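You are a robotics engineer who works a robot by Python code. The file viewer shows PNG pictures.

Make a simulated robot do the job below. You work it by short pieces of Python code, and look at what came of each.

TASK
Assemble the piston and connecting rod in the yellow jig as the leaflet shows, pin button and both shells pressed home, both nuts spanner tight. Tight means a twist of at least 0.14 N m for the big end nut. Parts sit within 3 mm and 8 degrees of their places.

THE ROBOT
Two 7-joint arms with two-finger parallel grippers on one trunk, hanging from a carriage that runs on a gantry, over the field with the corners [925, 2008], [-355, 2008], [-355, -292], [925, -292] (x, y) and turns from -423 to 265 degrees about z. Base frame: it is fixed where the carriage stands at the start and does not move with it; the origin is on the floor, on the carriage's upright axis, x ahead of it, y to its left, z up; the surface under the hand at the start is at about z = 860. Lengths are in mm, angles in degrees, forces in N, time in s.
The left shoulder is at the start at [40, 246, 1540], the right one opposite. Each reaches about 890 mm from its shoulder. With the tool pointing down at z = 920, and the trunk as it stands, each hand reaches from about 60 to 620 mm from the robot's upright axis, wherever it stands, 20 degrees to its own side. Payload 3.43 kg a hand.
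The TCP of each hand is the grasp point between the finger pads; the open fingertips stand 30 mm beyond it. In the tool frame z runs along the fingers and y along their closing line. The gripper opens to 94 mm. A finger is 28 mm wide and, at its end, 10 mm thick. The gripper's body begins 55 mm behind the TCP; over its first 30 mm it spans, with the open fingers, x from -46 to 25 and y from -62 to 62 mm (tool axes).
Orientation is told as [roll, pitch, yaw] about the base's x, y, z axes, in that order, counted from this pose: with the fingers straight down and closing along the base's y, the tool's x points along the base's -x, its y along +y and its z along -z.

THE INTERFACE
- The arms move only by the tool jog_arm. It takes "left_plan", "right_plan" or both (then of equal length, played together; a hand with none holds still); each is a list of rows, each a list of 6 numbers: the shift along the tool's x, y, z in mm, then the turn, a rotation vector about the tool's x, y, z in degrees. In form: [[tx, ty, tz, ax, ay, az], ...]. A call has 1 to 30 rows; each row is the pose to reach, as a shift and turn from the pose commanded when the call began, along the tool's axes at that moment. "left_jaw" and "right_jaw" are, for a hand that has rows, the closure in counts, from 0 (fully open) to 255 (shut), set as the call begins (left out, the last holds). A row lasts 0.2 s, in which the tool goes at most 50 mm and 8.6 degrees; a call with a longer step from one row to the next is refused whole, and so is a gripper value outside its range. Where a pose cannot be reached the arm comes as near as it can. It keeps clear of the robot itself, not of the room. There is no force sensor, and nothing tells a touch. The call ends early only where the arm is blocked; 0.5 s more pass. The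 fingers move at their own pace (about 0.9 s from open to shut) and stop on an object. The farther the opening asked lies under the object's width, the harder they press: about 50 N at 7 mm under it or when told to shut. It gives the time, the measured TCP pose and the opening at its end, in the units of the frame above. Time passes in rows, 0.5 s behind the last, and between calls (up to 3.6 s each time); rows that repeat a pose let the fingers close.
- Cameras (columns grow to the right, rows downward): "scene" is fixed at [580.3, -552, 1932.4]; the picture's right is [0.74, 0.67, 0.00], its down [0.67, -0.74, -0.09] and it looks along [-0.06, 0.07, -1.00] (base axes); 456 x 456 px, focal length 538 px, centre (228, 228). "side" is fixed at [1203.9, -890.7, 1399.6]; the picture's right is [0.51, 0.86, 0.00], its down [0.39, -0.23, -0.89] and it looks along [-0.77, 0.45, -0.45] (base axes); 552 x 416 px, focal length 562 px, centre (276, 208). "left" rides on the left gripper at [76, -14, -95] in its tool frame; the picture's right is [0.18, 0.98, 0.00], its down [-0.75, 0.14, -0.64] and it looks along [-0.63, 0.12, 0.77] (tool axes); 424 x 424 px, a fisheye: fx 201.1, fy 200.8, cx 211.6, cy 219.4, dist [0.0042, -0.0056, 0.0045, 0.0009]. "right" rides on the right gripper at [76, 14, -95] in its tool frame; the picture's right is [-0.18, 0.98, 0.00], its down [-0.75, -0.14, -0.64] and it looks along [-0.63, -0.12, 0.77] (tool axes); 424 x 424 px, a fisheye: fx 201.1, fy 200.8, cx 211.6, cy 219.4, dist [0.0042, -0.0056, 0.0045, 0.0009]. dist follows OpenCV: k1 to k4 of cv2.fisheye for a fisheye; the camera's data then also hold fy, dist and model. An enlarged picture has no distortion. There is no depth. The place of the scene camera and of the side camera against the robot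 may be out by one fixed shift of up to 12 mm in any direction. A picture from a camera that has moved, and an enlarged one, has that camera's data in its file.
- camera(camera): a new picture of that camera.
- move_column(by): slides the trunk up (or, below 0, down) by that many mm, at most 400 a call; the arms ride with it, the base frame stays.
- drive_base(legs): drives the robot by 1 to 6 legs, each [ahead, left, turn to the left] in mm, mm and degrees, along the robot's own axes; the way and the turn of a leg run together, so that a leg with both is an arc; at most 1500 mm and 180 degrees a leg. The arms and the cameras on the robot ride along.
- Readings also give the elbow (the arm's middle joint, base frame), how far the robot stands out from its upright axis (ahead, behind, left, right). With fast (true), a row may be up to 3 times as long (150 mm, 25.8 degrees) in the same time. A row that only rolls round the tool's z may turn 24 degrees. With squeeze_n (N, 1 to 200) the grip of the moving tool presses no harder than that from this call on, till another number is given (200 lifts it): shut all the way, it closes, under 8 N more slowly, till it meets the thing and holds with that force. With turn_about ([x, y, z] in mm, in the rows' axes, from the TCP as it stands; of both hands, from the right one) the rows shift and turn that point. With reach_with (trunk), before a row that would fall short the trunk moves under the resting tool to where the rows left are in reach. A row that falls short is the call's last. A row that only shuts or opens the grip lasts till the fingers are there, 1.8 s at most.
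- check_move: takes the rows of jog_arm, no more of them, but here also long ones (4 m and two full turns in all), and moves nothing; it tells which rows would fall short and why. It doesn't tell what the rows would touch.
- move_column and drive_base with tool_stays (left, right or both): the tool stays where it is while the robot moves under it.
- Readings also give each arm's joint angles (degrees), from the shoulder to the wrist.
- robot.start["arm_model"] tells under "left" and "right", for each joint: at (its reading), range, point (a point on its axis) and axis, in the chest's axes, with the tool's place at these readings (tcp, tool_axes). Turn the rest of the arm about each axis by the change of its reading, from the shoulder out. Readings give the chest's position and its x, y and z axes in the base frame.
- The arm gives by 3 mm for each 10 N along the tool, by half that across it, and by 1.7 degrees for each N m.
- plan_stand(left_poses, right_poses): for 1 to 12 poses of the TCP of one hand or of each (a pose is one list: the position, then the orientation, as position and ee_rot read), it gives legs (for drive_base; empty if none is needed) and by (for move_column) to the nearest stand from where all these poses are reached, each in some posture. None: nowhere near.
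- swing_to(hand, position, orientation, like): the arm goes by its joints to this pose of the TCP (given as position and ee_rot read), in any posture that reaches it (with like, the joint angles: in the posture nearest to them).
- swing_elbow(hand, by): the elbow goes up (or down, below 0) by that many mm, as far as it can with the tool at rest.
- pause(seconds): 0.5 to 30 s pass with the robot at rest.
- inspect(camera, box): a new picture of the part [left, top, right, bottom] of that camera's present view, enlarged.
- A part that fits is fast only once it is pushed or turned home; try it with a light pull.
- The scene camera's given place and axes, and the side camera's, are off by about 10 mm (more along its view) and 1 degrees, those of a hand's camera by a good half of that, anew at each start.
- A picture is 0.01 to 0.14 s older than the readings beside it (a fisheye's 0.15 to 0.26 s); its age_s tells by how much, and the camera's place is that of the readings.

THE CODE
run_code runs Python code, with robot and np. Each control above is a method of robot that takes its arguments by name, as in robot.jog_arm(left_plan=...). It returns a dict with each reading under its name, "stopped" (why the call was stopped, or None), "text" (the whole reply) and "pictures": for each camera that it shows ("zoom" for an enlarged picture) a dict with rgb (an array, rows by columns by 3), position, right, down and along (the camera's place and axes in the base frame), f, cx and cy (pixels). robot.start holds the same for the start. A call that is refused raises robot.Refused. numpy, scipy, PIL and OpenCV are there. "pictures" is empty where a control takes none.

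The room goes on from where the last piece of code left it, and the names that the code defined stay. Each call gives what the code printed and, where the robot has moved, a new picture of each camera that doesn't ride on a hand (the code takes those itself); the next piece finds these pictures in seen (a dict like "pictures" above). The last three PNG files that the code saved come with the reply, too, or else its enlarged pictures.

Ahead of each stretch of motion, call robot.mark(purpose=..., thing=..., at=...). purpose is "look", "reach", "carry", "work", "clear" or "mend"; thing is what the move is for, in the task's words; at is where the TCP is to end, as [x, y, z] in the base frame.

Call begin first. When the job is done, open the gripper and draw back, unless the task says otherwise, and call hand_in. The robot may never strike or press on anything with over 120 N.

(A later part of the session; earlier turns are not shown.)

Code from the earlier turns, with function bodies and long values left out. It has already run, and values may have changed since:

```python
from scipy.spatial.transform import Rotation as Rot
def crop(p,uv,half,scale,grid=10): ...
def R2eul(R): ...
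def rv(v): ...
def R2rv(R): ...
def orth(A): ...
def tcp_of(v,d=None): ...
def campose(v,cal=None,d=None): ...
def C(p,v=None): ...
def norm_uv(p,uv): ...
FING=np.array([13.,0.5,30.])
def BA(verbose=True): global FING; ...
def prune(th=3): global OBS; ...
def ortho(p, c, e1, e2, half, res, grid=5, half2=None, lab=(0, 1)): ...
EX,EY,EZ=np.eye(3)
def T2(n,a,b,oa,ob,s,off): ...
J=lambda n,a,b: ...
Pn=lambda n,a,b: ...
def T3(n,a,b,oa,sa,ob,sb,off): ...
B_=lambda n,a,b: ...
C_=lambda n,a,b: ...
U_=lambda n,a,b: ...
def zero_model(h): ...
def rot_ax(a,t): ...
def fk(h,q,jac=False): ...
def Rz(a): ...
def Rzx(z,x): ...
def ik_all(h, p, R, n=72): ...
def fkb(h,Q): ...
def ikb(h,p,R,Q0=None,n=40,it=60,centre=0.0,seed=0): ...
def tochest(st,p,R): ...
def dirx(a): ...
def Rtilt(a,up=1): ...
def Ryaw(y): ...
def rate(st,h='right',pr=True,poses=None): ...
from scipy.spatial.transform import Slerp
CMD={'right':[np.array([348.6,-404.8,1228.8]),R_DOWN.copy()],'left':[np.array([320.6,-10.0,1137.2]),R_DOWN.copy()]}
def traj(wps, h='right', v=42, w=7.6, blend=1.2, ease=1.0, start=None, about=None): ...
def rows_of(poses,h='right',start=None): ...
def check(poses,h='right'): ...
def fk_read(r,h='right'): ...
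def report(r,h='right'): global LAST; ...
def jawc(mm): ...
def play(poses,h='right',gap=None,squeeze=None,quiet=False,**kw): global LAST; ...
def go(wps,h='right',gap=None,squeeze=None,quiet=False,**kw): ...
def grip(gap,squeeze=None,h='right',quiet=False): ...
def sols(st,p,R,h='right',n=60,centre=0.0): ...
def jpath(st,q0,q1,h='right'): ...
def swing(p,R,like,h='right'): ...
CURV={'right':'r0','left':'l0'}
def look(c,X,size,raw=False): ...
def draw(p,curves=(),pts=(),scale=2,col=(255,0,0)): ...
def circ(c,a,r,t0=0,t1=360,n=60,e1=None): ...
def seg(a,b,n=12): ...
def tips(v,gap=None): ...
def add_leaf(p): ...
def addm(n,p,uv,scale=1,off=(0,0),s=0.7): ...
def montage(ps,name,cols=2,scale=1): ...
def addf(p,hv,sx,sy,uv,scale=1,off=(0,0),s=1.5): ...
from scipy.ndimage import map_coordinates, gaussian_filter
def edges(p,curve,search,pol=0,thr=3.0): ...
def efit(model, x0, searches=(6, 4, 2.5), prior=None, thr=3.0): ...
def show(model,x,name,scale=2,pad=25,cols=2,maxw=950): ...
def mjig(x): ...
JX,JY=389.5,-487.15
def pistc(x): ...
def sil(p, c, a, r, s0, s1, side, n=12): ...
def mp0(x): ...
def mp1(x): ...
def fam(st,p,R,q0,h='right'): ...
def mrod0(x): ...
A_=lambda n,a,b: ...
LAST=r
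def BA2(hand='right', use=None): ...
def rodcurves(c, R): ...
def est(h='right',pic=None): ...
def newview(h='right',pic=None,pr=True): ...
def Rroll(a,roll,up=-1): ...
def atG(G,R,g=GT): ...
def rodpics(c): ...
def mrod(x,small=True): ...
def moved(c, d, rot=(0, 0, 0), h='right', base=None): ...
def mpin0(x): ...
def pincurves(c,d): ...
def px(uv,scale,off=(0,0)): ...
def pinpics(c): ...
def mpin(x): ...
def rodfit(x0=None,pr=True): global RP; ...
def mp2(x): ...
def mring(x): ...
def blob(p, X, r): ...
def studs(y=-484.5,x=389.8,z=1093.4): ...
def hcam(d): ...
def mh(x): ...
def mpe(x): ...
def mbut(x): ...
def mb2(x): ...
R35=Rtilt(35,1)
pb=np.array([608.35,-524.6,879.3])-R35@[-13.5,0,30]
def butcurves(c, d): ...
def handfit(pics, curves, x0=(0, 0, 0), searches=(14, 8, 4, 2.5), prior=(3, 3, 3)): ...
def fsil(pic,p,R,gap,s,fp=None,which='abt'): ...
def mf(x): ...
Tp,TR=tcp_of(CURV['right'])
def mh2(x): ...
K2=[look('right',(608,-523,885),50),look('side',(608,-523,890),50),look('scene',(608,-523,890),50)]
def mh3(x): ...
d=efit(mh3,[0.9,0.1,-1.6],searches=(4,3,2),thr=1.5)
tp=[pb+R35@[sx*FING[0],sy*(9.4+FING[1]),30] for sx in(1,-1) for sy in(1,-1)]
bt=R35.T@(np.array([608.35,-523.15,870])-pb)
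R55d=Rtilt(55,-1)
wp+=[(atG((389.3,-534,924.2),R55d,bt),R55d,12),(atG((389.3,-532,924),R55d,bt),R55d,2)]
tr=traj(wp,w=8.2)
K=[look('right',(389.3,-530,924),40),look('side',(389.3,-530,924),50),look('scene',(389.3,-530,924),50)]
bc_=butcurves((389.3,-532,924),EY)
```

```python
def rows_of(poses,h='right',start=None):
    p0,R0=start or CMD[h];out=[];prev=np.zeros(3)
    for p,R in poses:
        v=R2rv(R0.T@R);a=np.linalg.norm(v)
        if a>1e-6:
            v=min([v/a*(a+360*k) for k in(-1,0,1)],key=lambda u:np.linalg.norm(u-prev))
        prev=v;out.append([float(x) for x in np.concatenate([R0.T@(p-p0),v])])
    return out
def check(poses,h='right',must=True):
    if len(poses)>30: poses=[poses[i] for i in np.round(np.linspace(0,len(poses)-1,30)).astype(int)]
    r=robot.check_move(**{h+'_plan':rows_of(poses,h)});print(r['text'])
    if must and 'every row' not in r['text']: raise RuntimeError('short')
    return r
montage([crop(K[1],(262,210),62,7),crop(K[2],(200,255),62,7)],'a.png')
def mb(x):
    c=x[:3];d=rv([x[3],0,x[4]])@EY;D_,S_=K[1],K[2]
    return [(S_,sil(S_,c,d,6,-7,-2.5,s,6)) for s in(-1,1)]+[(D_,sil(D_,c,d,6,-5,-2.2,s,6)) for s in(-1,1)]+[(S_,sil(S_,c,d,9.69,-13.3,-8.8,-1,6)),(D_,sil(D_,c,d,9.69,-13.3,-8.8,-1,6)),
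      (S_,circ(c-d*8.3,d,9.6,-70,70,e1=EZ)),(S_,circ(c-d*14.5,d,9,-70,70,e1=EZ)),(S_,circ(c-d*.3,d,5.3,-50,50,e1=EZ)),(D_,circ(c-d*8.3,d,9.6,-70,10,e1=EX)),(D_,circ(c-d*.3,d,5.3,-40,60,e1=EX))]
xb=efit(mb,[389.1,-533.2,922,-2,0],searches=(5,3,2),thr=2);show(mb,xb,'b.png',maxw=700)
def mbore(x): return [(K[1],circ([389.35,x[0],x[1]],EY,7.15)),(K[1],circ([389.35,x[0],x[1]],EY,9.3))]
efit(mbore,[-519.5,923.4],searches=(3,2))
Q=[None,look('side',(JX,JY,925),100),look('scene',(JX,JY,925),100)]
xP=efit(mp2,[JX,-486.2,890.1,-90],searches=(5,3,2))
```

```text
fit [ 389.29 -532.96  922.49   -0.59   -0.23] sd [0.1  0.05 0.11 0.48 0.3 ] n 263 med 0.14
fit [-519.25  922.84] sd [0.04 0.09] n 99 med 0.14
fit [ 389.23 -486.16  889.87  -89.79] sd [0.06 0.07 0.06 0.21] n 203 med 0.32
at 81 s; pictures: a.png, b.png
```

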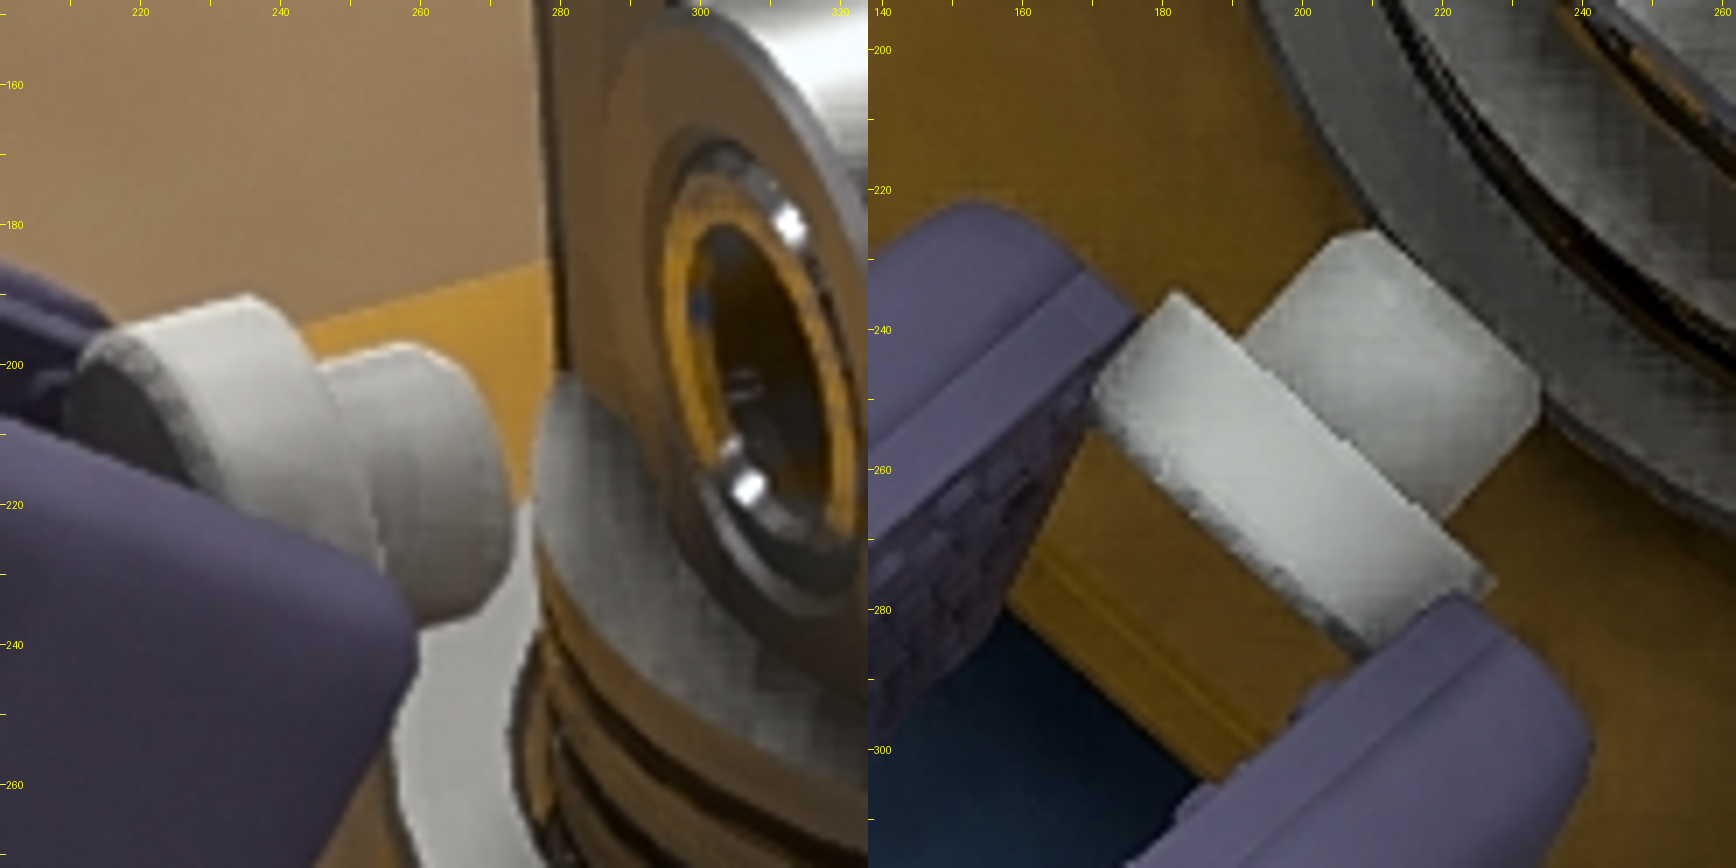

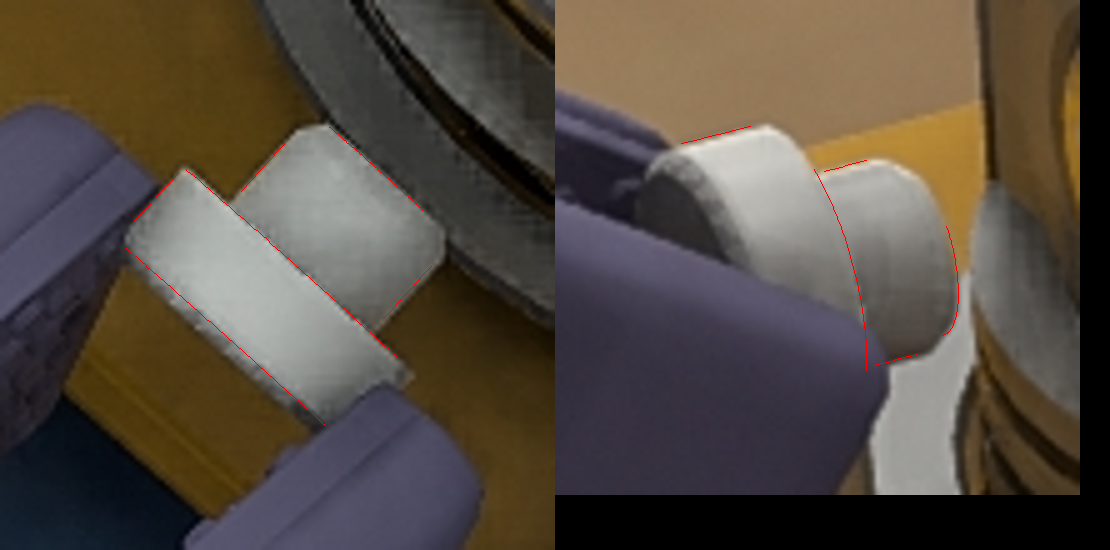

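```python
robot.mark(purpose='work',thing='pin button',at=[389.3,-551,932.2])
cb=xb[:3].copy();ro=(0.5,0,0.2)
go([(*moved(cb,[0.05,7,0.7],ro),4),(*moved(cb,[0.05,11,0.7],ro),3),(*moved(cb,[0.05,22,0.7],ro),2),(*moved(cb,[0.05,22.5,0.7],ro),0.5)],blend=0.5)
p=newview()
K=[None,look('side',(389.3,-525,924),50),look('scene',(389.3,-525,924),50)]
montage([crop(K[1],(276,208),62,6),ortho(K[2],(389.3,-520,924),EX,EY,22,0.06,grid=2)],'a.png')
```

```text
t 83.7 stop None cmd [ 389.49 -551.2   931.94] read-cmd [-0.19 -3.4   1.56] fk-cmd [ 0.18 -1.42  1.53] rot [-0.4  -0.46  0.04] gap 16.8
   q [-14.8, 55.2, -77.4, 69.9, 18.7, 40.0, 16.4] elbow [405.6, -759.1, 1395.3] chest [227.7, -283.7, 1610.4]
r29 est [ 389.15 -553.81  933.42] est-cmd [-0.34 -2.62  1.47] [-0.46 -0.44  0.07]
at 84 s; pictures: scene, side, a.png
```

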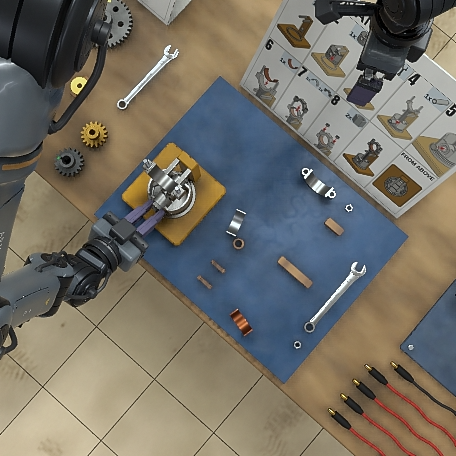

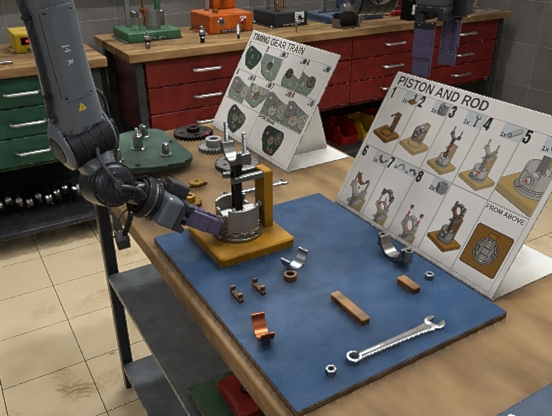

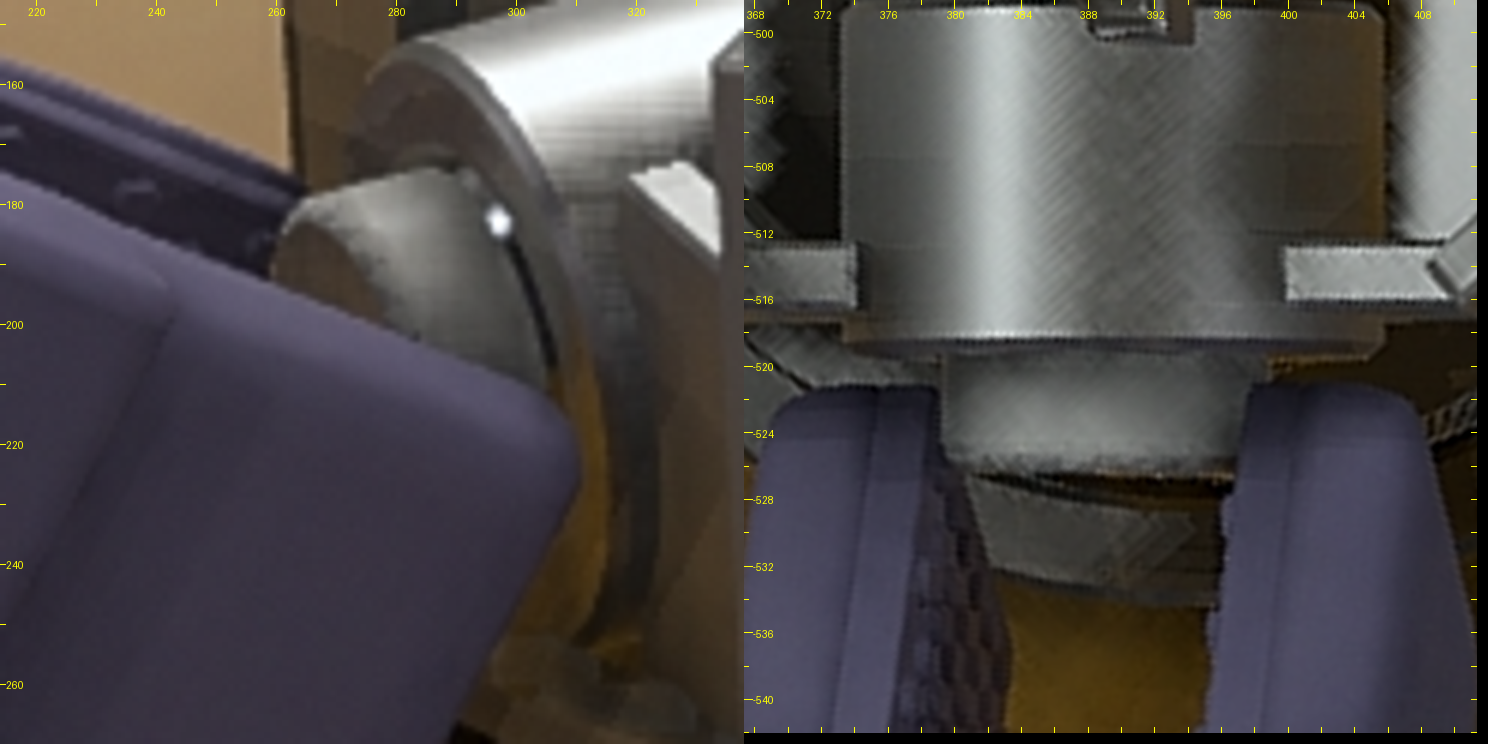

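```python
cb=np.array([389.35,-519,923.2])
tr=traj([(*moved(cb,[0,5.5,-0.6]),1.5)],blend=0.5);play(tr+[tr[-1]]*2)
p=newview()
K=[None,look('side',(389.3,-525,924),50),look('scene',(389.3,-525,924),50)]
montage([crop(K[1],(276,208),62,6),ortho(K[2],(389.3,-520,924),EX,EY,22,0.06,grid=2)],'a.png')
Q=[None,look('side',(JX,JY,925),100),look('scene',(JX,JY,925),100)]
xP=efit(mp2,[JX,-486.2,890.1,-90],searches=(5,3,2));efit(mring,[JX,JY,898.5]);st_,a,b=studs(-485.5,390.5)
```

```text
t 85.1 stop None cmd [ 389.49 -545.7   931.34] read-cmd [-0.29 -8.8   2.06] fk-cmd [-1.44 -6.74  1.34] rot [-0.6  -0.46  0.14] gap 16.8
   q [-14.8, 55.1, -77.4, 69.9, 18.6, 39.8, 16.3] elbow [405.6, -759.1, 1395.3] chest [226.6, -283.6, 1610.1]
r30 est [ 388.55 -553.72  933.11] est-cmd [-0.95 -8.02  1.77] [-0.61 -0.46  0.1 ]
fit [ 389.22 -485.99  889.92  -89.98] sd [0.06 0.07 0.06 0.21] n 183 med 0.22
fit [ 389.45 -487.05  898.56] sd [0.07 0.14 0.09] n 90 med 0.17
stud [ 356.89 -485.09 1093.63] 0.07
stud [ 423.98 -485.19 1093.06] 0.01
at 85 s; pictures: scene, side, a.png
```

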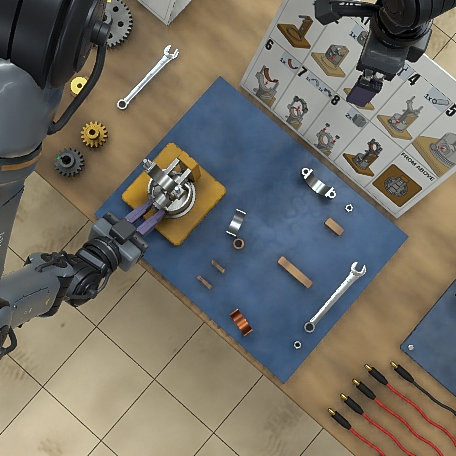

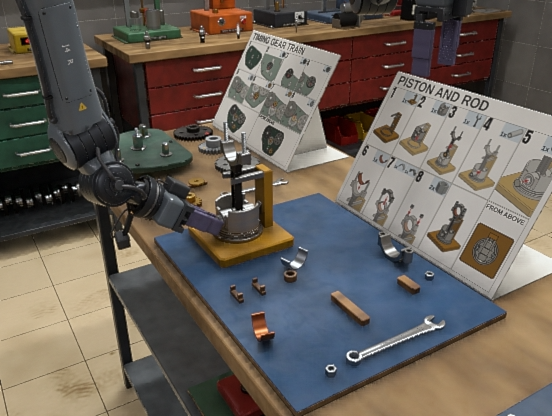

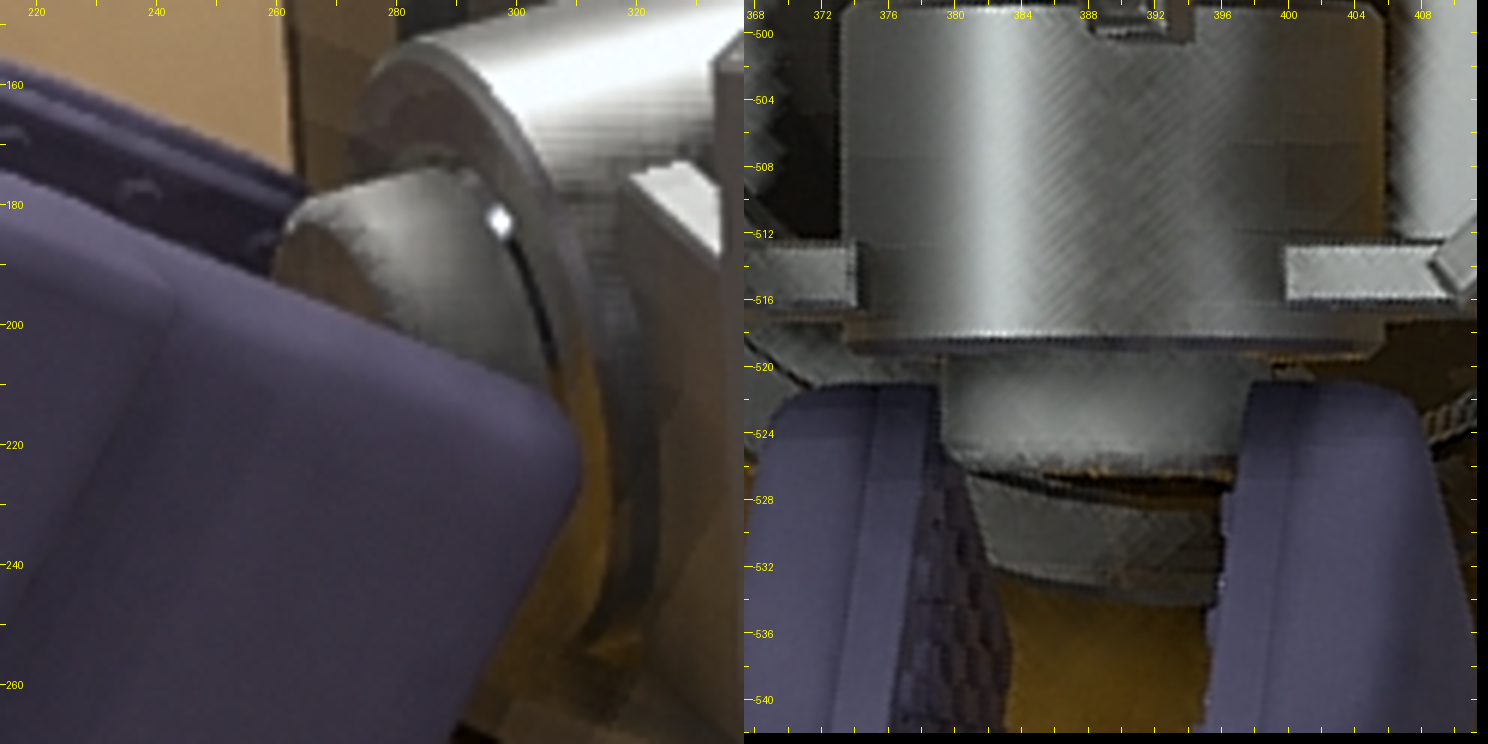

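```python
tr=traj([(*moved(cb,[0,-7.3,0.5]),3),(*moved(cb,[0,-11,0.6]),1.5)],blend=0.5);play(tr)
p=newview()
K=[None,look('side',(389.3,-525,924),50),look('scene',(389.3,-525,924),50)]
montage([crop(K[1],(276,208),62,6),ortho(K[2],(389.3,-520,924),EX,EY,22,0.06,grid=2)],'a.png')
```

```text
t 86.7 stop None cmd [ 389.49 -556.7   931.94] read-cmd [-2.39 -0.    0.66] fk-cmd [0.17 0.65 0.42] rot [ 0.1  -0.39  0.22] gap 16.8
   q [-15.2, 55.0, -77.0, 68.7, 18.9, 41.5, 16.5] elbow [400.5, -756.1, 1398.2] chest [228.0, -281.9, 1609.7]
r31 est [ 388.3  -556.94  932.71] est-cmd [-1.19 -0.25  0.77] [ 0.04 -0.39  0.19]
at 87 s; pictures: scene, side, a.png
```

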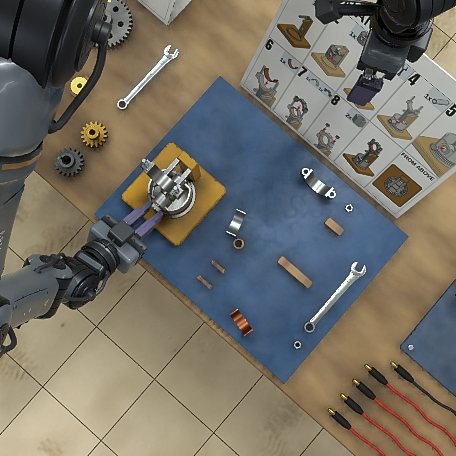

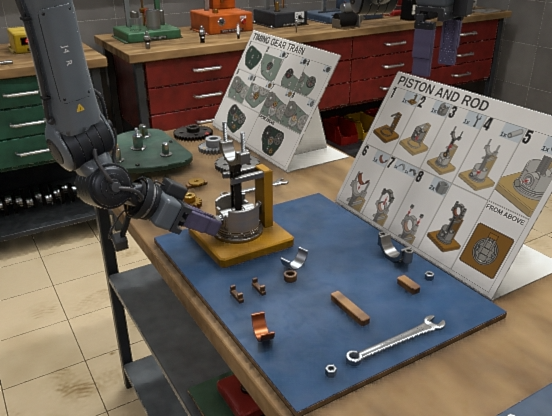

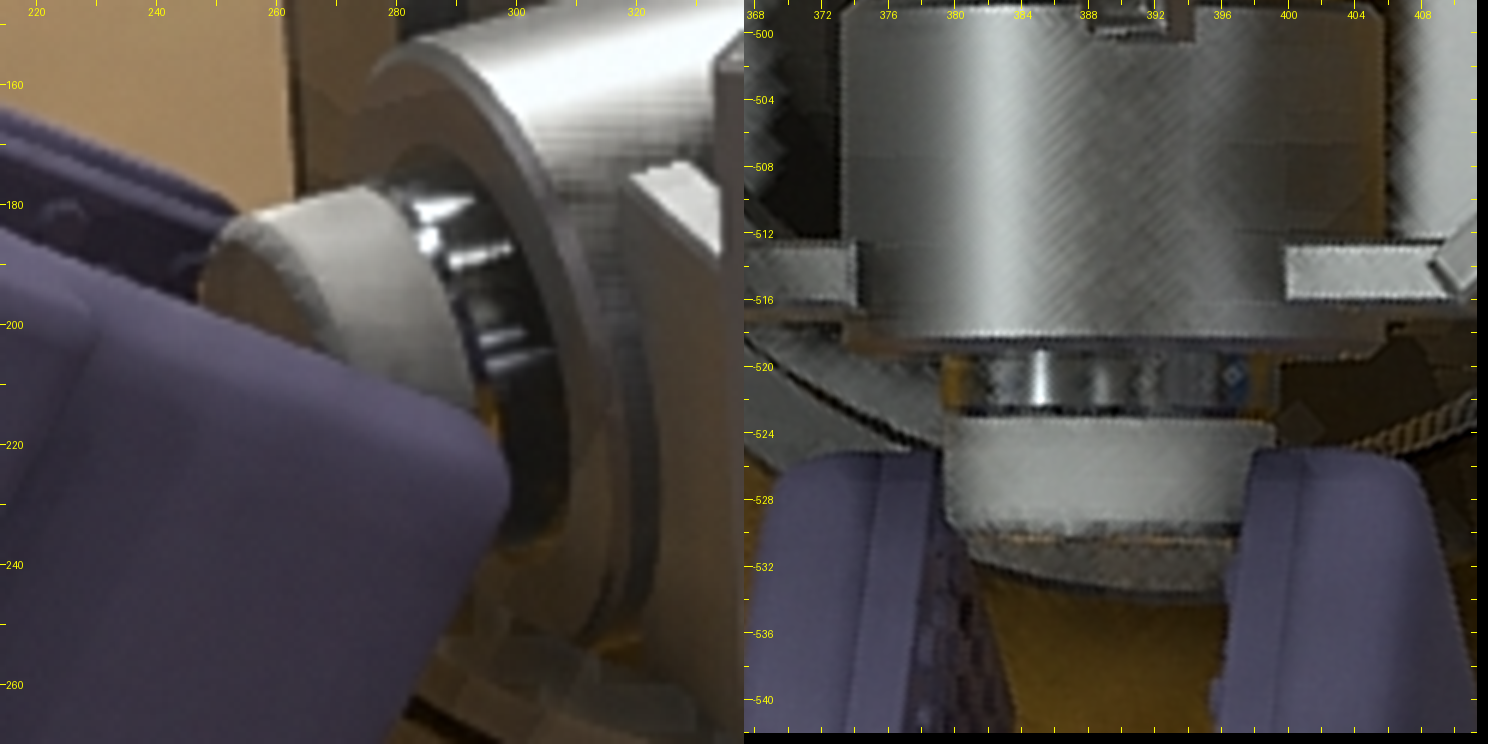

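```python
tr=traj([(*moved(cb,[0,6,-0.2]),2)],blend=0.5);play(tr)
ortho(look('scene',(389.3,-525,924),50),(389.3,-520,924),EX,EY,22,0.08,grid=2).save('b.png')
def shellcurves(c,R,ro=25,ri=23,hw=10):
    # c: centre of the bore; R columns: u (horn to horn), w (axis), n (toward the open side)
    u,w,n=R.T;o=[]
    for s in(-1,1):
        for r in(ro,ri): o.append(c+w*s*hw+r*(np.cos(np.linspace(0,np.pi,40))[:,None]*u-np.sin(np.linspace(0,np.pi,40))[:,None]*n));o.append(seg(c+u*s*r-w*hw,c+u*s*r+w*hw))
    return o
def arc(c,R,y,r,t0,t1,n=24):
    u,w,nn=R.T;t=np.radians(np.linspace(t0,t1,n));return c+w*y+r*(np.cos(t)[:,None]*u-np.sin(t)[:,None]*nn)
cuS,cuD=look('scene',(654,-583,885),60),look('side',(654,-583,885),60)
def mcu(x):
    c=x[:3];R=Rz(x[3])@rv([0,x[4],0]);ro,ri,hw=x[5:8];u,w,n=R.T;o=[]
    for s in(-1,1):
        o+=[(cuS,seg(c+u*s*ro-w*8,c+u*s*ro+w*8)),(cuS,seg(c+u*s*ri-w*8,c+u*s*ri+w*8)),(cuS,arc(c,R,s*hw,ri+1,30,150))]
    o+=[(cuD,seg(c-u*ro-w*8,c-u*ro+w*8)),(cuD,seg(c+u*ri-w*8,c+u*ri+w*8)),(cuD,arc(c,R,hw,ri,100,175)),(cuD,arc(c,R,-hw,ro,60,175))]
    return o
xc=efit(mcu,[653.7,-583.5,894.6,-12.6,0,24.9,23,10],searches=(3,2),thr=2);show(mcu,xc,'a.png',maxw=700)
stS,stD=look('scene',(520,-445,885),60),look('side',(520,-445,885),60)
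```

```text
t 87.8 stop None cmd [ 389.49 -550.7   931.74] read-cmd [-0.59 -2.2   1.16] fk-cmd [ 0.07 -0.02  0.58] rot [-0.2  -0.46  0.04] gap 16.8
   q [-15.0, 54.9, -77.1, 69.5, 18.7, 40.5, 16.3] elbow [401.7, -759.3, 1395.3] chest [228.1, -282.3, 1609.6]
fit [ 653.63 -583.44  894.31  -12.88    0.2    24.72   22.8     9.96] sd [0.05 0.07 0.08 0.21 0.19 0.07 0.07 0.05] n 128 med 0.15
at 88 s; pictures: scene, side, b.png, a.png
```

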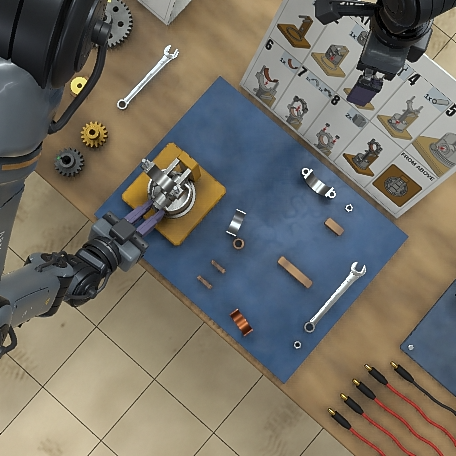

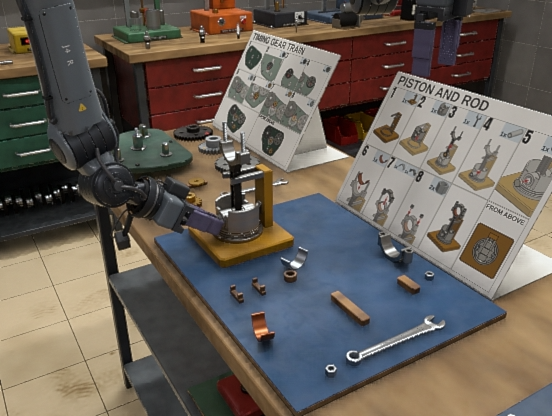

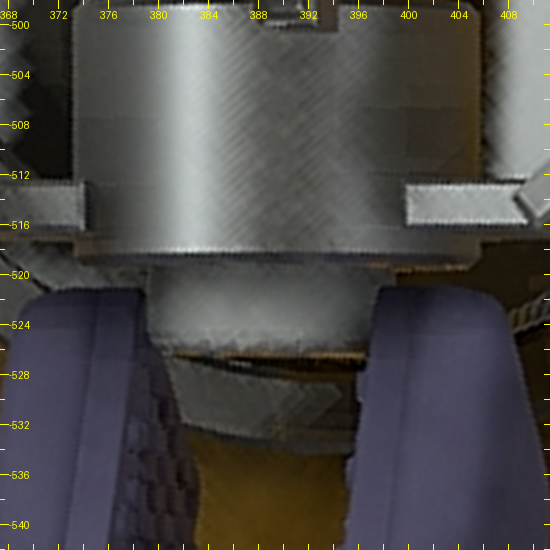

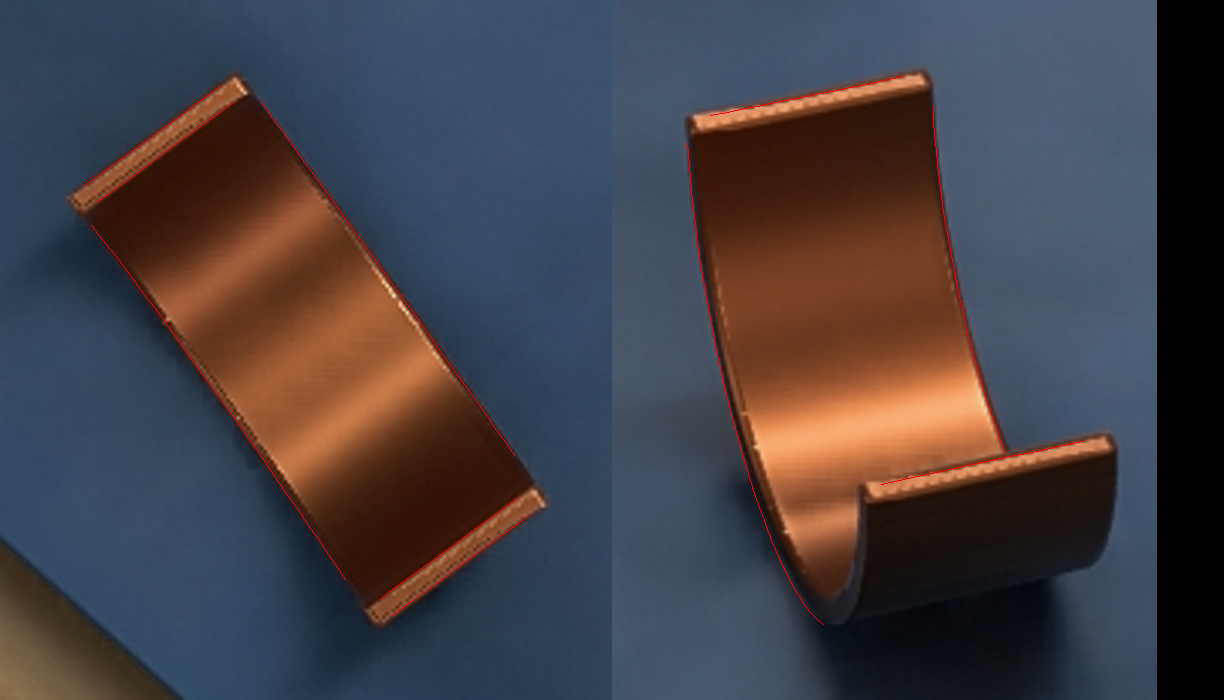

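```python
robot.mark(purpose='clear',thing='pin button',at=[400,-590,950])
c=CMD['right'][0].copy();Rc_=CMD['right'][1].copy()
Rcu=Ryaw(167.1);pcu=np.array([653.63,-583.44,902.0])
tr1=[(c+[0,-1.5,0],Rc_)]*3
s0=(c+[0,-1.5,0],Rc_)
mid=Slerp([0,1],Rot.from_matrix([R55d,Rcu]))
tr2=traj([(c+[0,-25,8],R55d,14),((480,-600,975),mid(0.3).as_matrix()),((600,-590,975),mid(0.8).as_matrix()),(pcu+[0,0,45],Rcu),(pcu+[0,0,9],Rcu,18),(pcu+[0,0,8],Rcu,1.5)],start=s0)
check(tr1+tr2)
play(tr1+tr2[:2],gap=36,quiet=True)
robot.mark(purpose='reach',thing='copper shell',at=[float(x) for x in pcu])
play(tr2[2:])
p=newview()
K=[look('right',(654,-583,885),70),look('side',(654,-583,890),60),look('scene',(654,-583,890),60)]
sc_=shellcurves(xc[:3],Rz(xc[3]),24.8,22.8)
montage([draw(k,sc_,tips(CURV['right']),scale=1.7) for k in K],'a.png')
```

```text
every row is in reach
t 92.6 stop None cmd [ 653.63 -583.44  910.  ] read-cmd [-0.03 -0.26  1.7 ] fk-cmd [0.93 0.4  1.26] rot [ 0.   0.  -0.1] gap 36.1
   q [30.7, 55.1, -91.3, 71.8, -30.6, -14.2, -46.4] elbow [555.0, -695.5, 1424.3] chest [228.1, -281.9, 1609.9]
r32 est [ 654.18 -583.83  911.52] est-cmd [ 0.55 -0.39  1.52] [-0.04 -0.03 -0.12]
at 93 s; pictures: scene, side, a.png
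```

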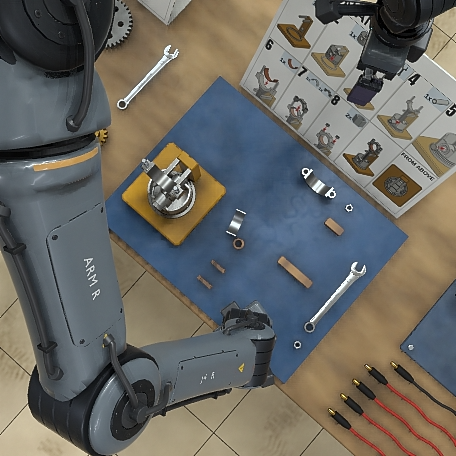

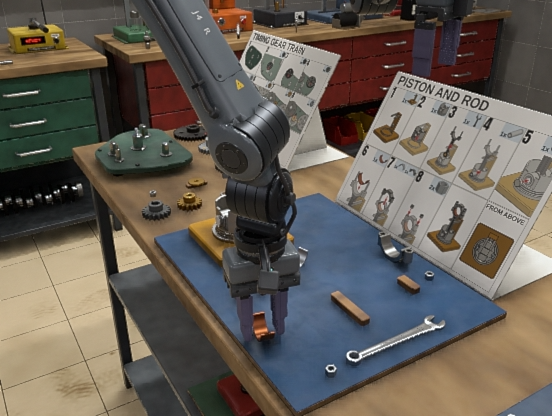

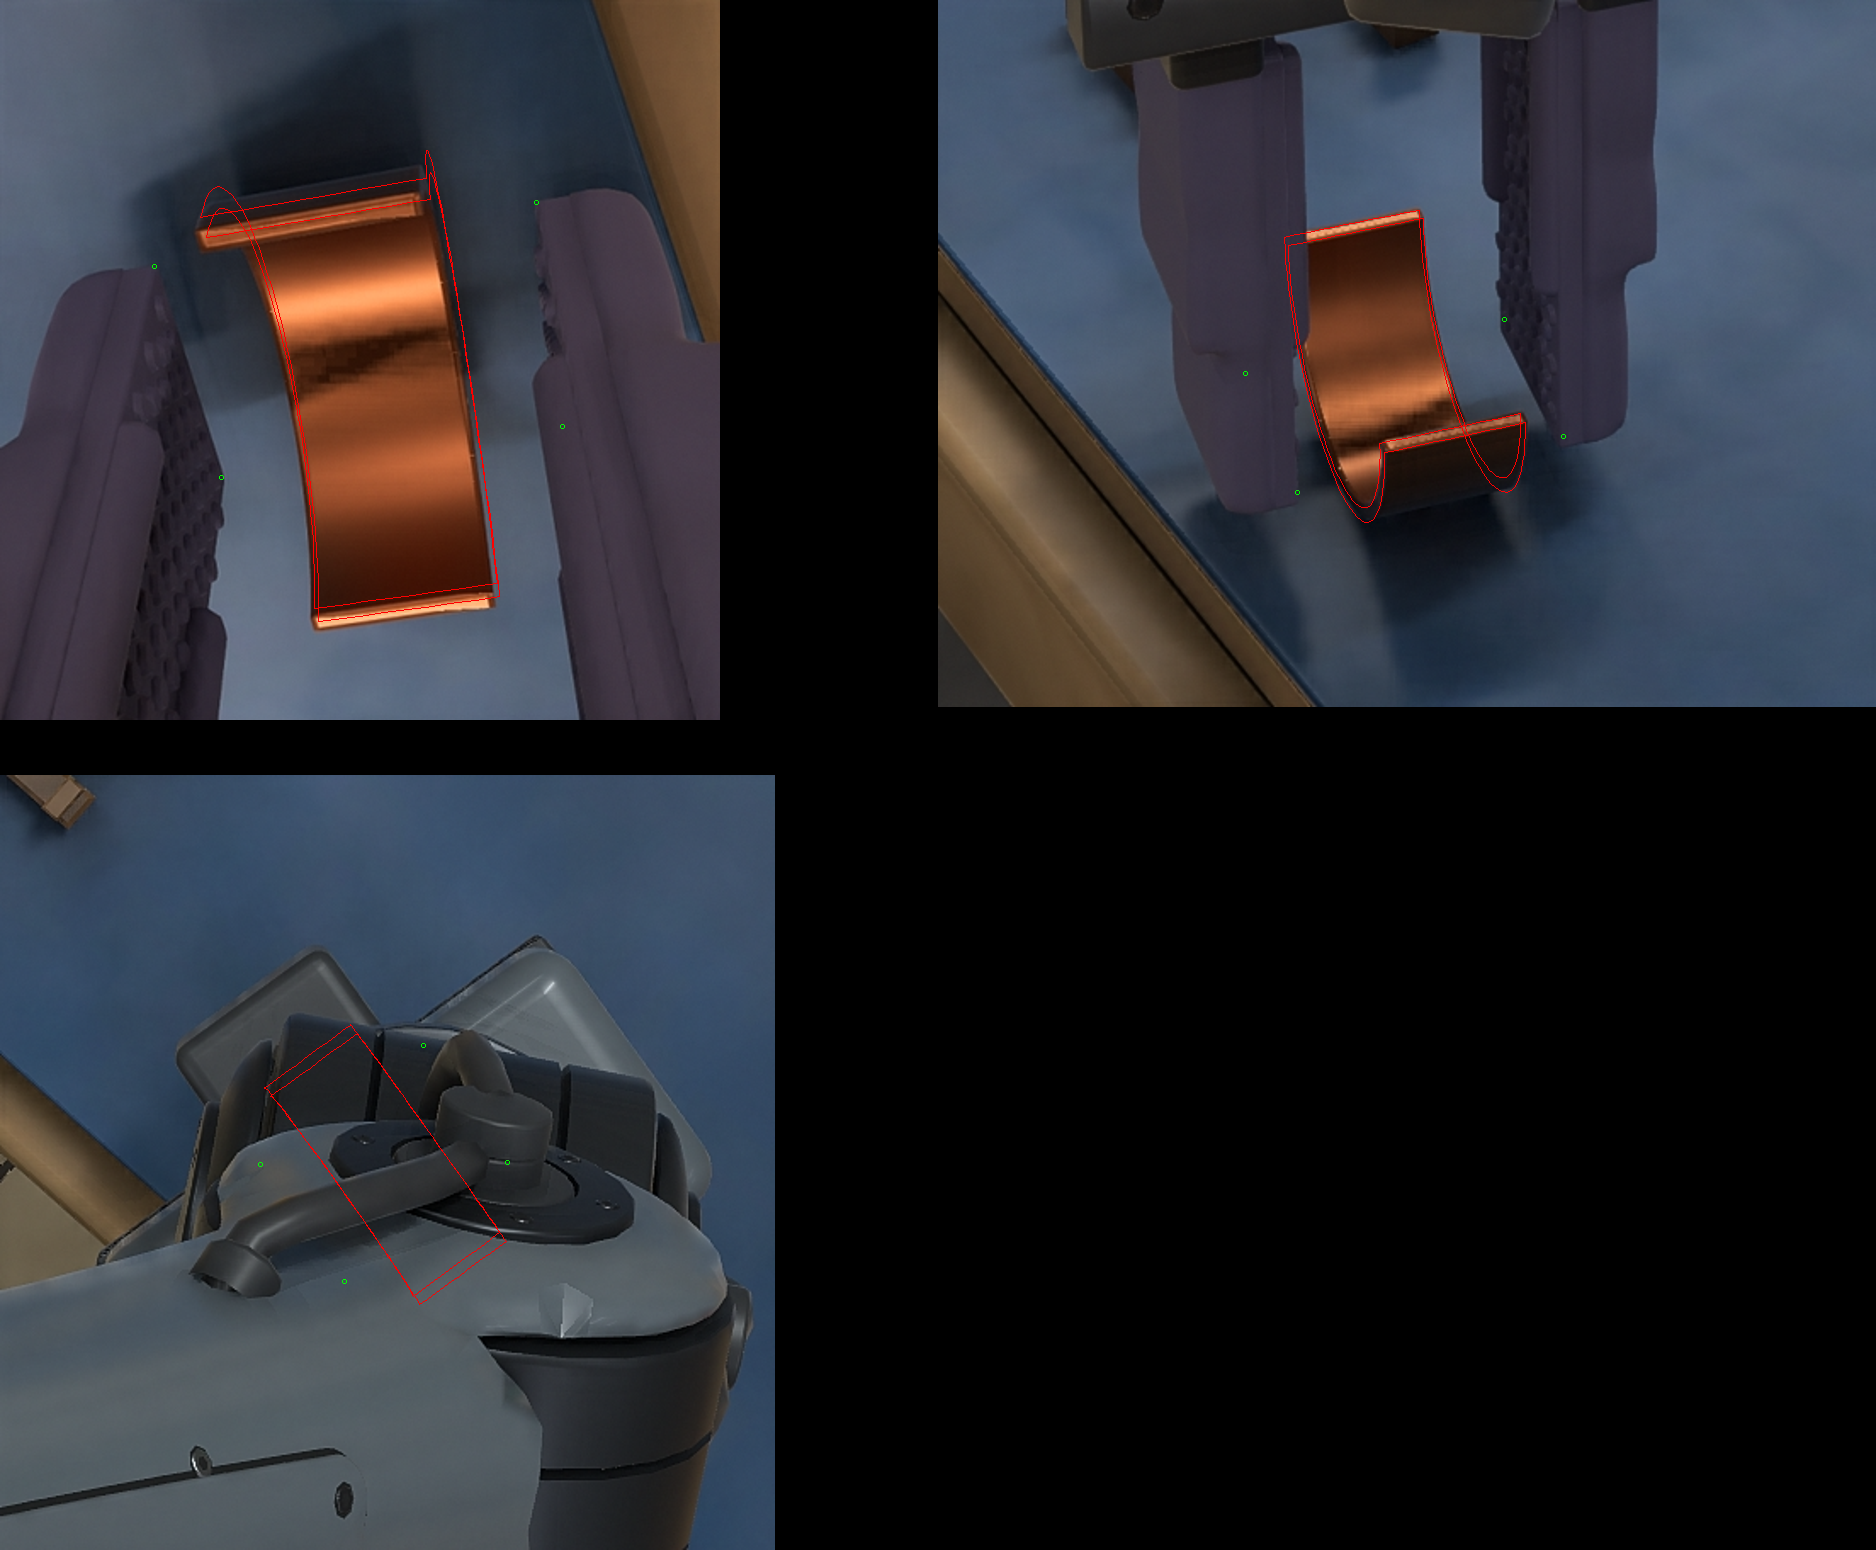

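```python
def locate(hp,curves,sp,fingers=(-1,1),which='abt',x0=(0,0,-1.5),searches=(10,6,3,2),name=None,rot=False):
    Tp,TR=tcp_of(hp['vid'] if hp else CURV['right']);g=LAST['right_finger_gap']
    if hp: hp['_g']=gaussian_filter(hp['rgb'].astype(np.float32),(0.8,0.8,0))
    def m(x):
        o=[]
        if hp:
            q=dict(hp);q['position']=hp['position']+x[:3];o+=[(q,c) for c in (curves(q) if callable(curves) else curves)]
        if sp:
            for s in fingers: o+=fsil(sp,Tp+x[:3],TR,g,s,which=which)
        return o
    x=efit(m,x0,searches,prior=(2,2,2),thr=1.5)
    if name: show(m,x,name,maxw=700)
    print('TCP',Tp+x,'minus cmd',Tp+x-CMD['right'][0]);return Tp+x
def shell_hand(c,R,ro=24.75,ri=22.8):
    u,w,n=R.T
    return [seg(c+u*s*r-w*8,c+u*s*r+w*8) for s in(-1,1) for r in(ro,ri)]+[arc(c,R,s*10,ri,100,172) for s in(-1,1)]
T=locate(K[0],shell_hand(xc[:3],Rz(xc[3])),K[1],x0=(0.3,-0.4,-2),searches=(5,3,2),name='a.png')
```

```text
fit [ 0.12 -0.56 -1.61] sd [0.12 0.06 0.19] n 106 med 0.32
TCP [ 654.3  -584.38  909.91] minus cmd [ 0.67 -0.94 -0.09]
at 93 s; pictures: a.png
```

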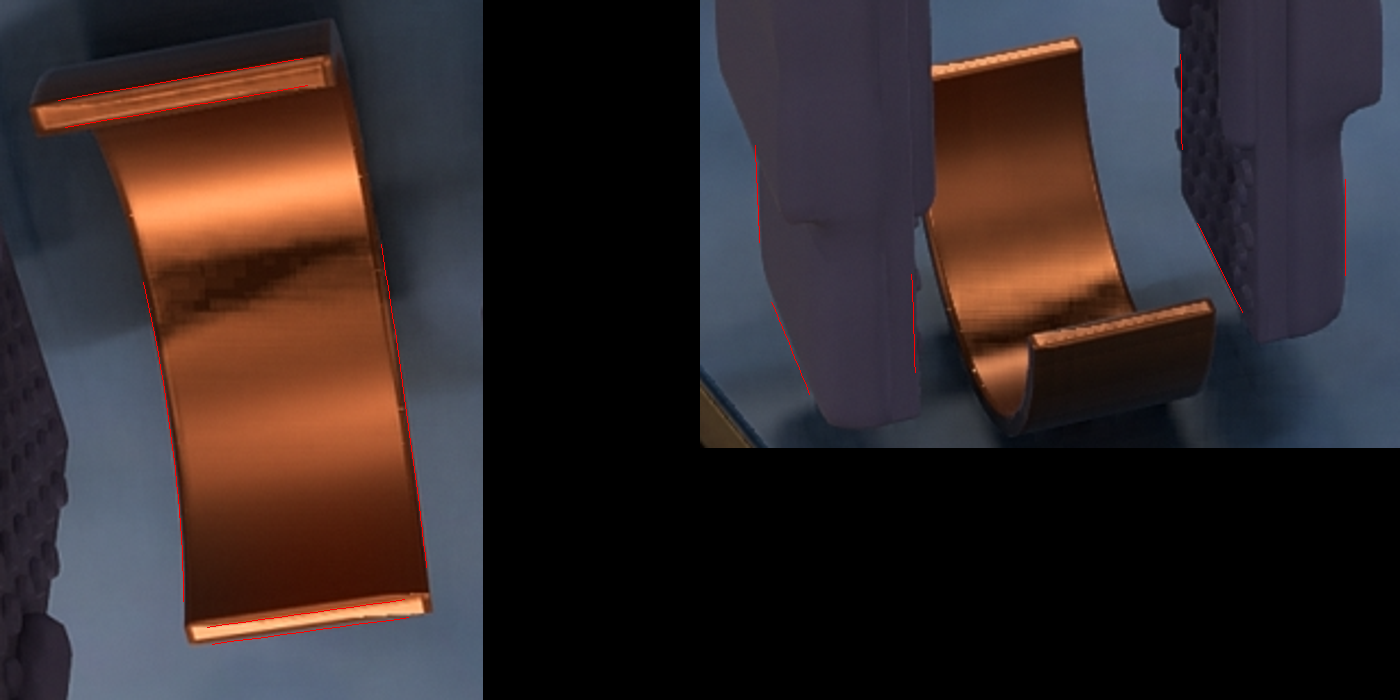

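```python
CMD['right'][0]=T.copy()
play(traj([(pcu+[0,0,0.8],Rcu,5),(pcu,Rcu,1)],blend=0.6),quiet=True);grip(0,20)
p=newview()
K=[look('right',(654,-583,885),70),look('side',(654,-583,890),60)]
T=locate(K[0],shell_hand(xc[:3],Rz(xc[3]))[:4],K[1],x0=(0.1,-0.5,-1.6),searches=(5,3,2),name='a.png')
st_,a,b=studs(-485.5,390.5)
```

```text
t 95.0 stop None cmd [ 653.63 -583.44  902.  ] read-cmd [-0.83  1.14  2.7 ] fk-cmd [-0.25  2.74  1.88] rot [-0.1   0.02 -0.2 ] gap 19.4
   q [30.3, 53.8, -91.4, 70.1, -30.1, -13.9, -46.7] elbow [549.5, -693.5, 1414.9] chest [228.1, -281.9, 1609.9]
r33 est [ 652.93 -582.03  904.23] est-cmd [-0.7   1.41  2.23] [-0.13 -0.04 -0.19]
fit [-1.02  0.51 -3.72] sd [0.12 0.1  0.18] n 65 med 0.21
TCP [ 651.91 -581.52  900.51] minus cmd [-1.72  1.92 -1.49]
stud [ 355.16 -483.07 1088.43] 3.11
stud [ 422.2  -484.18 1089.35] 1.96
at 95 s; pictures: scene, side, a.png
```

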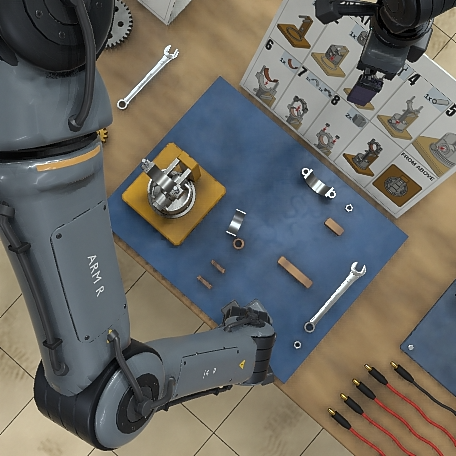

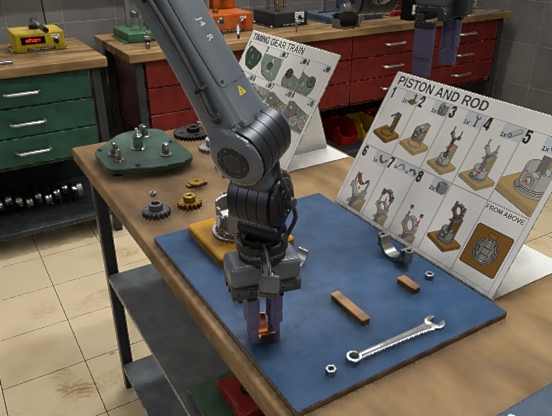

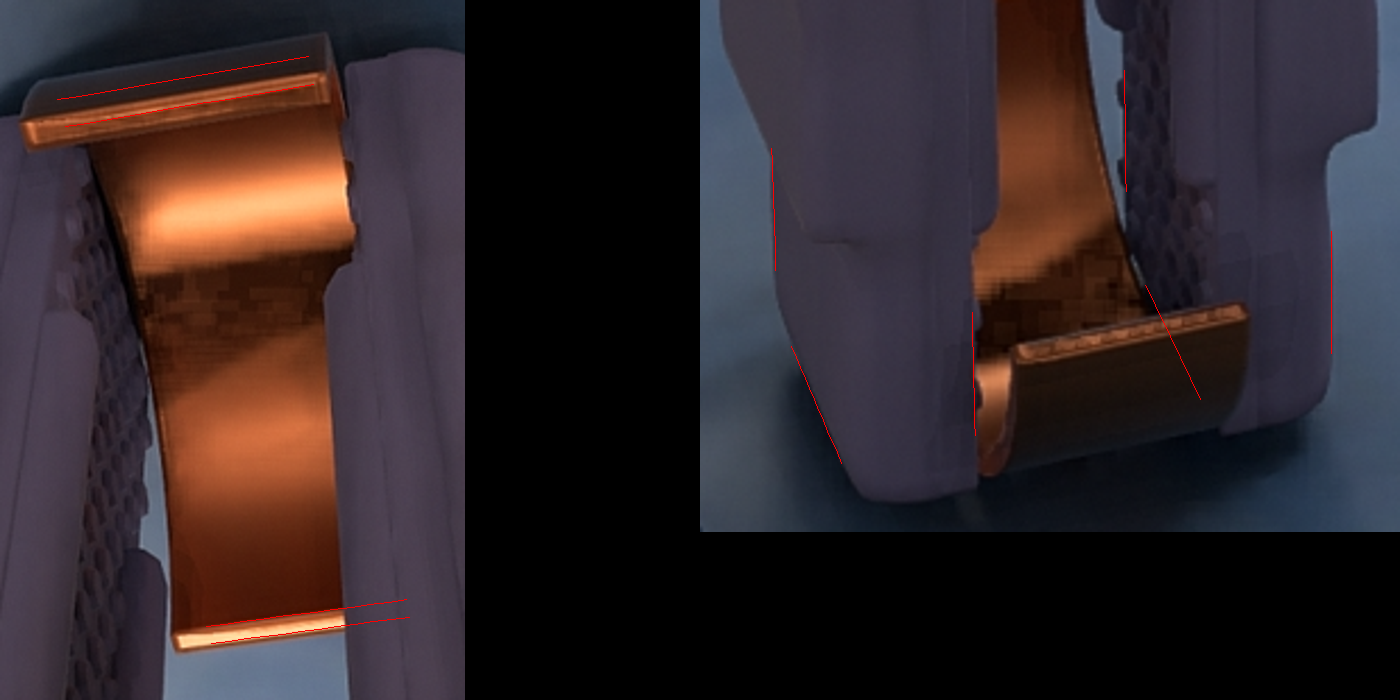

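```python
R180=Ryaw(180)
robot.mark(purpose='carry',thing='copper shell',at=[390.2,-485.2,1068])
tr=traj([(pcu+[0,0,30],Rcu,15),((560,-570,1030),Ryaw(172)),((430,-545,1086),R180),((390.2,-528,1087),R180,25),((390.2,-522,1087),R180,4)])
check(tr);play(tr)
p=newview()
st_,a,b=studs(-485.5,390.5)
Tp,TR=tcp_of(CURV['right'])
cs_=Tp+[0,-0.5,-1.6-7.9]
K=[look('right',cs_+[0,15,-10],100),look('side',cs_+[0,15,-10],60),look('scene',cs_+[0,15,-10],60)]
montage([draw(k,shellcurves(cs_,np.eye(3),24.8,22.8),scale=1.7) for k in K],'a.png')
```

```text
every row is in reach
t 98.1 stop None cmd [ 390.2 -522.  1087. ] read-cmd [-1.8  0.4  1.4] fk-cmd [-1.62  0.81  0.97] rot [-0.2 -0.1 -0.3] gap 19.4
   q [19.1, 75.4, -103.6, 133.5, -10.9, -57.2, -55.6] elbow [503.3, -781.2, 1500.5] chest [228.1, -281.9, 1609.6]
r34 est [ 388.39 -521.93 1088.18] est-cmd [-1.81  0.07  1.18] [-0.19 -0.11 -0.31]
stud [ 360.34 -484.97 1096.25] 0.87
stud [ 422.02 -486.2  1093.4 ] 0.01
at 98 s; pictures: scene, side, a.png
```

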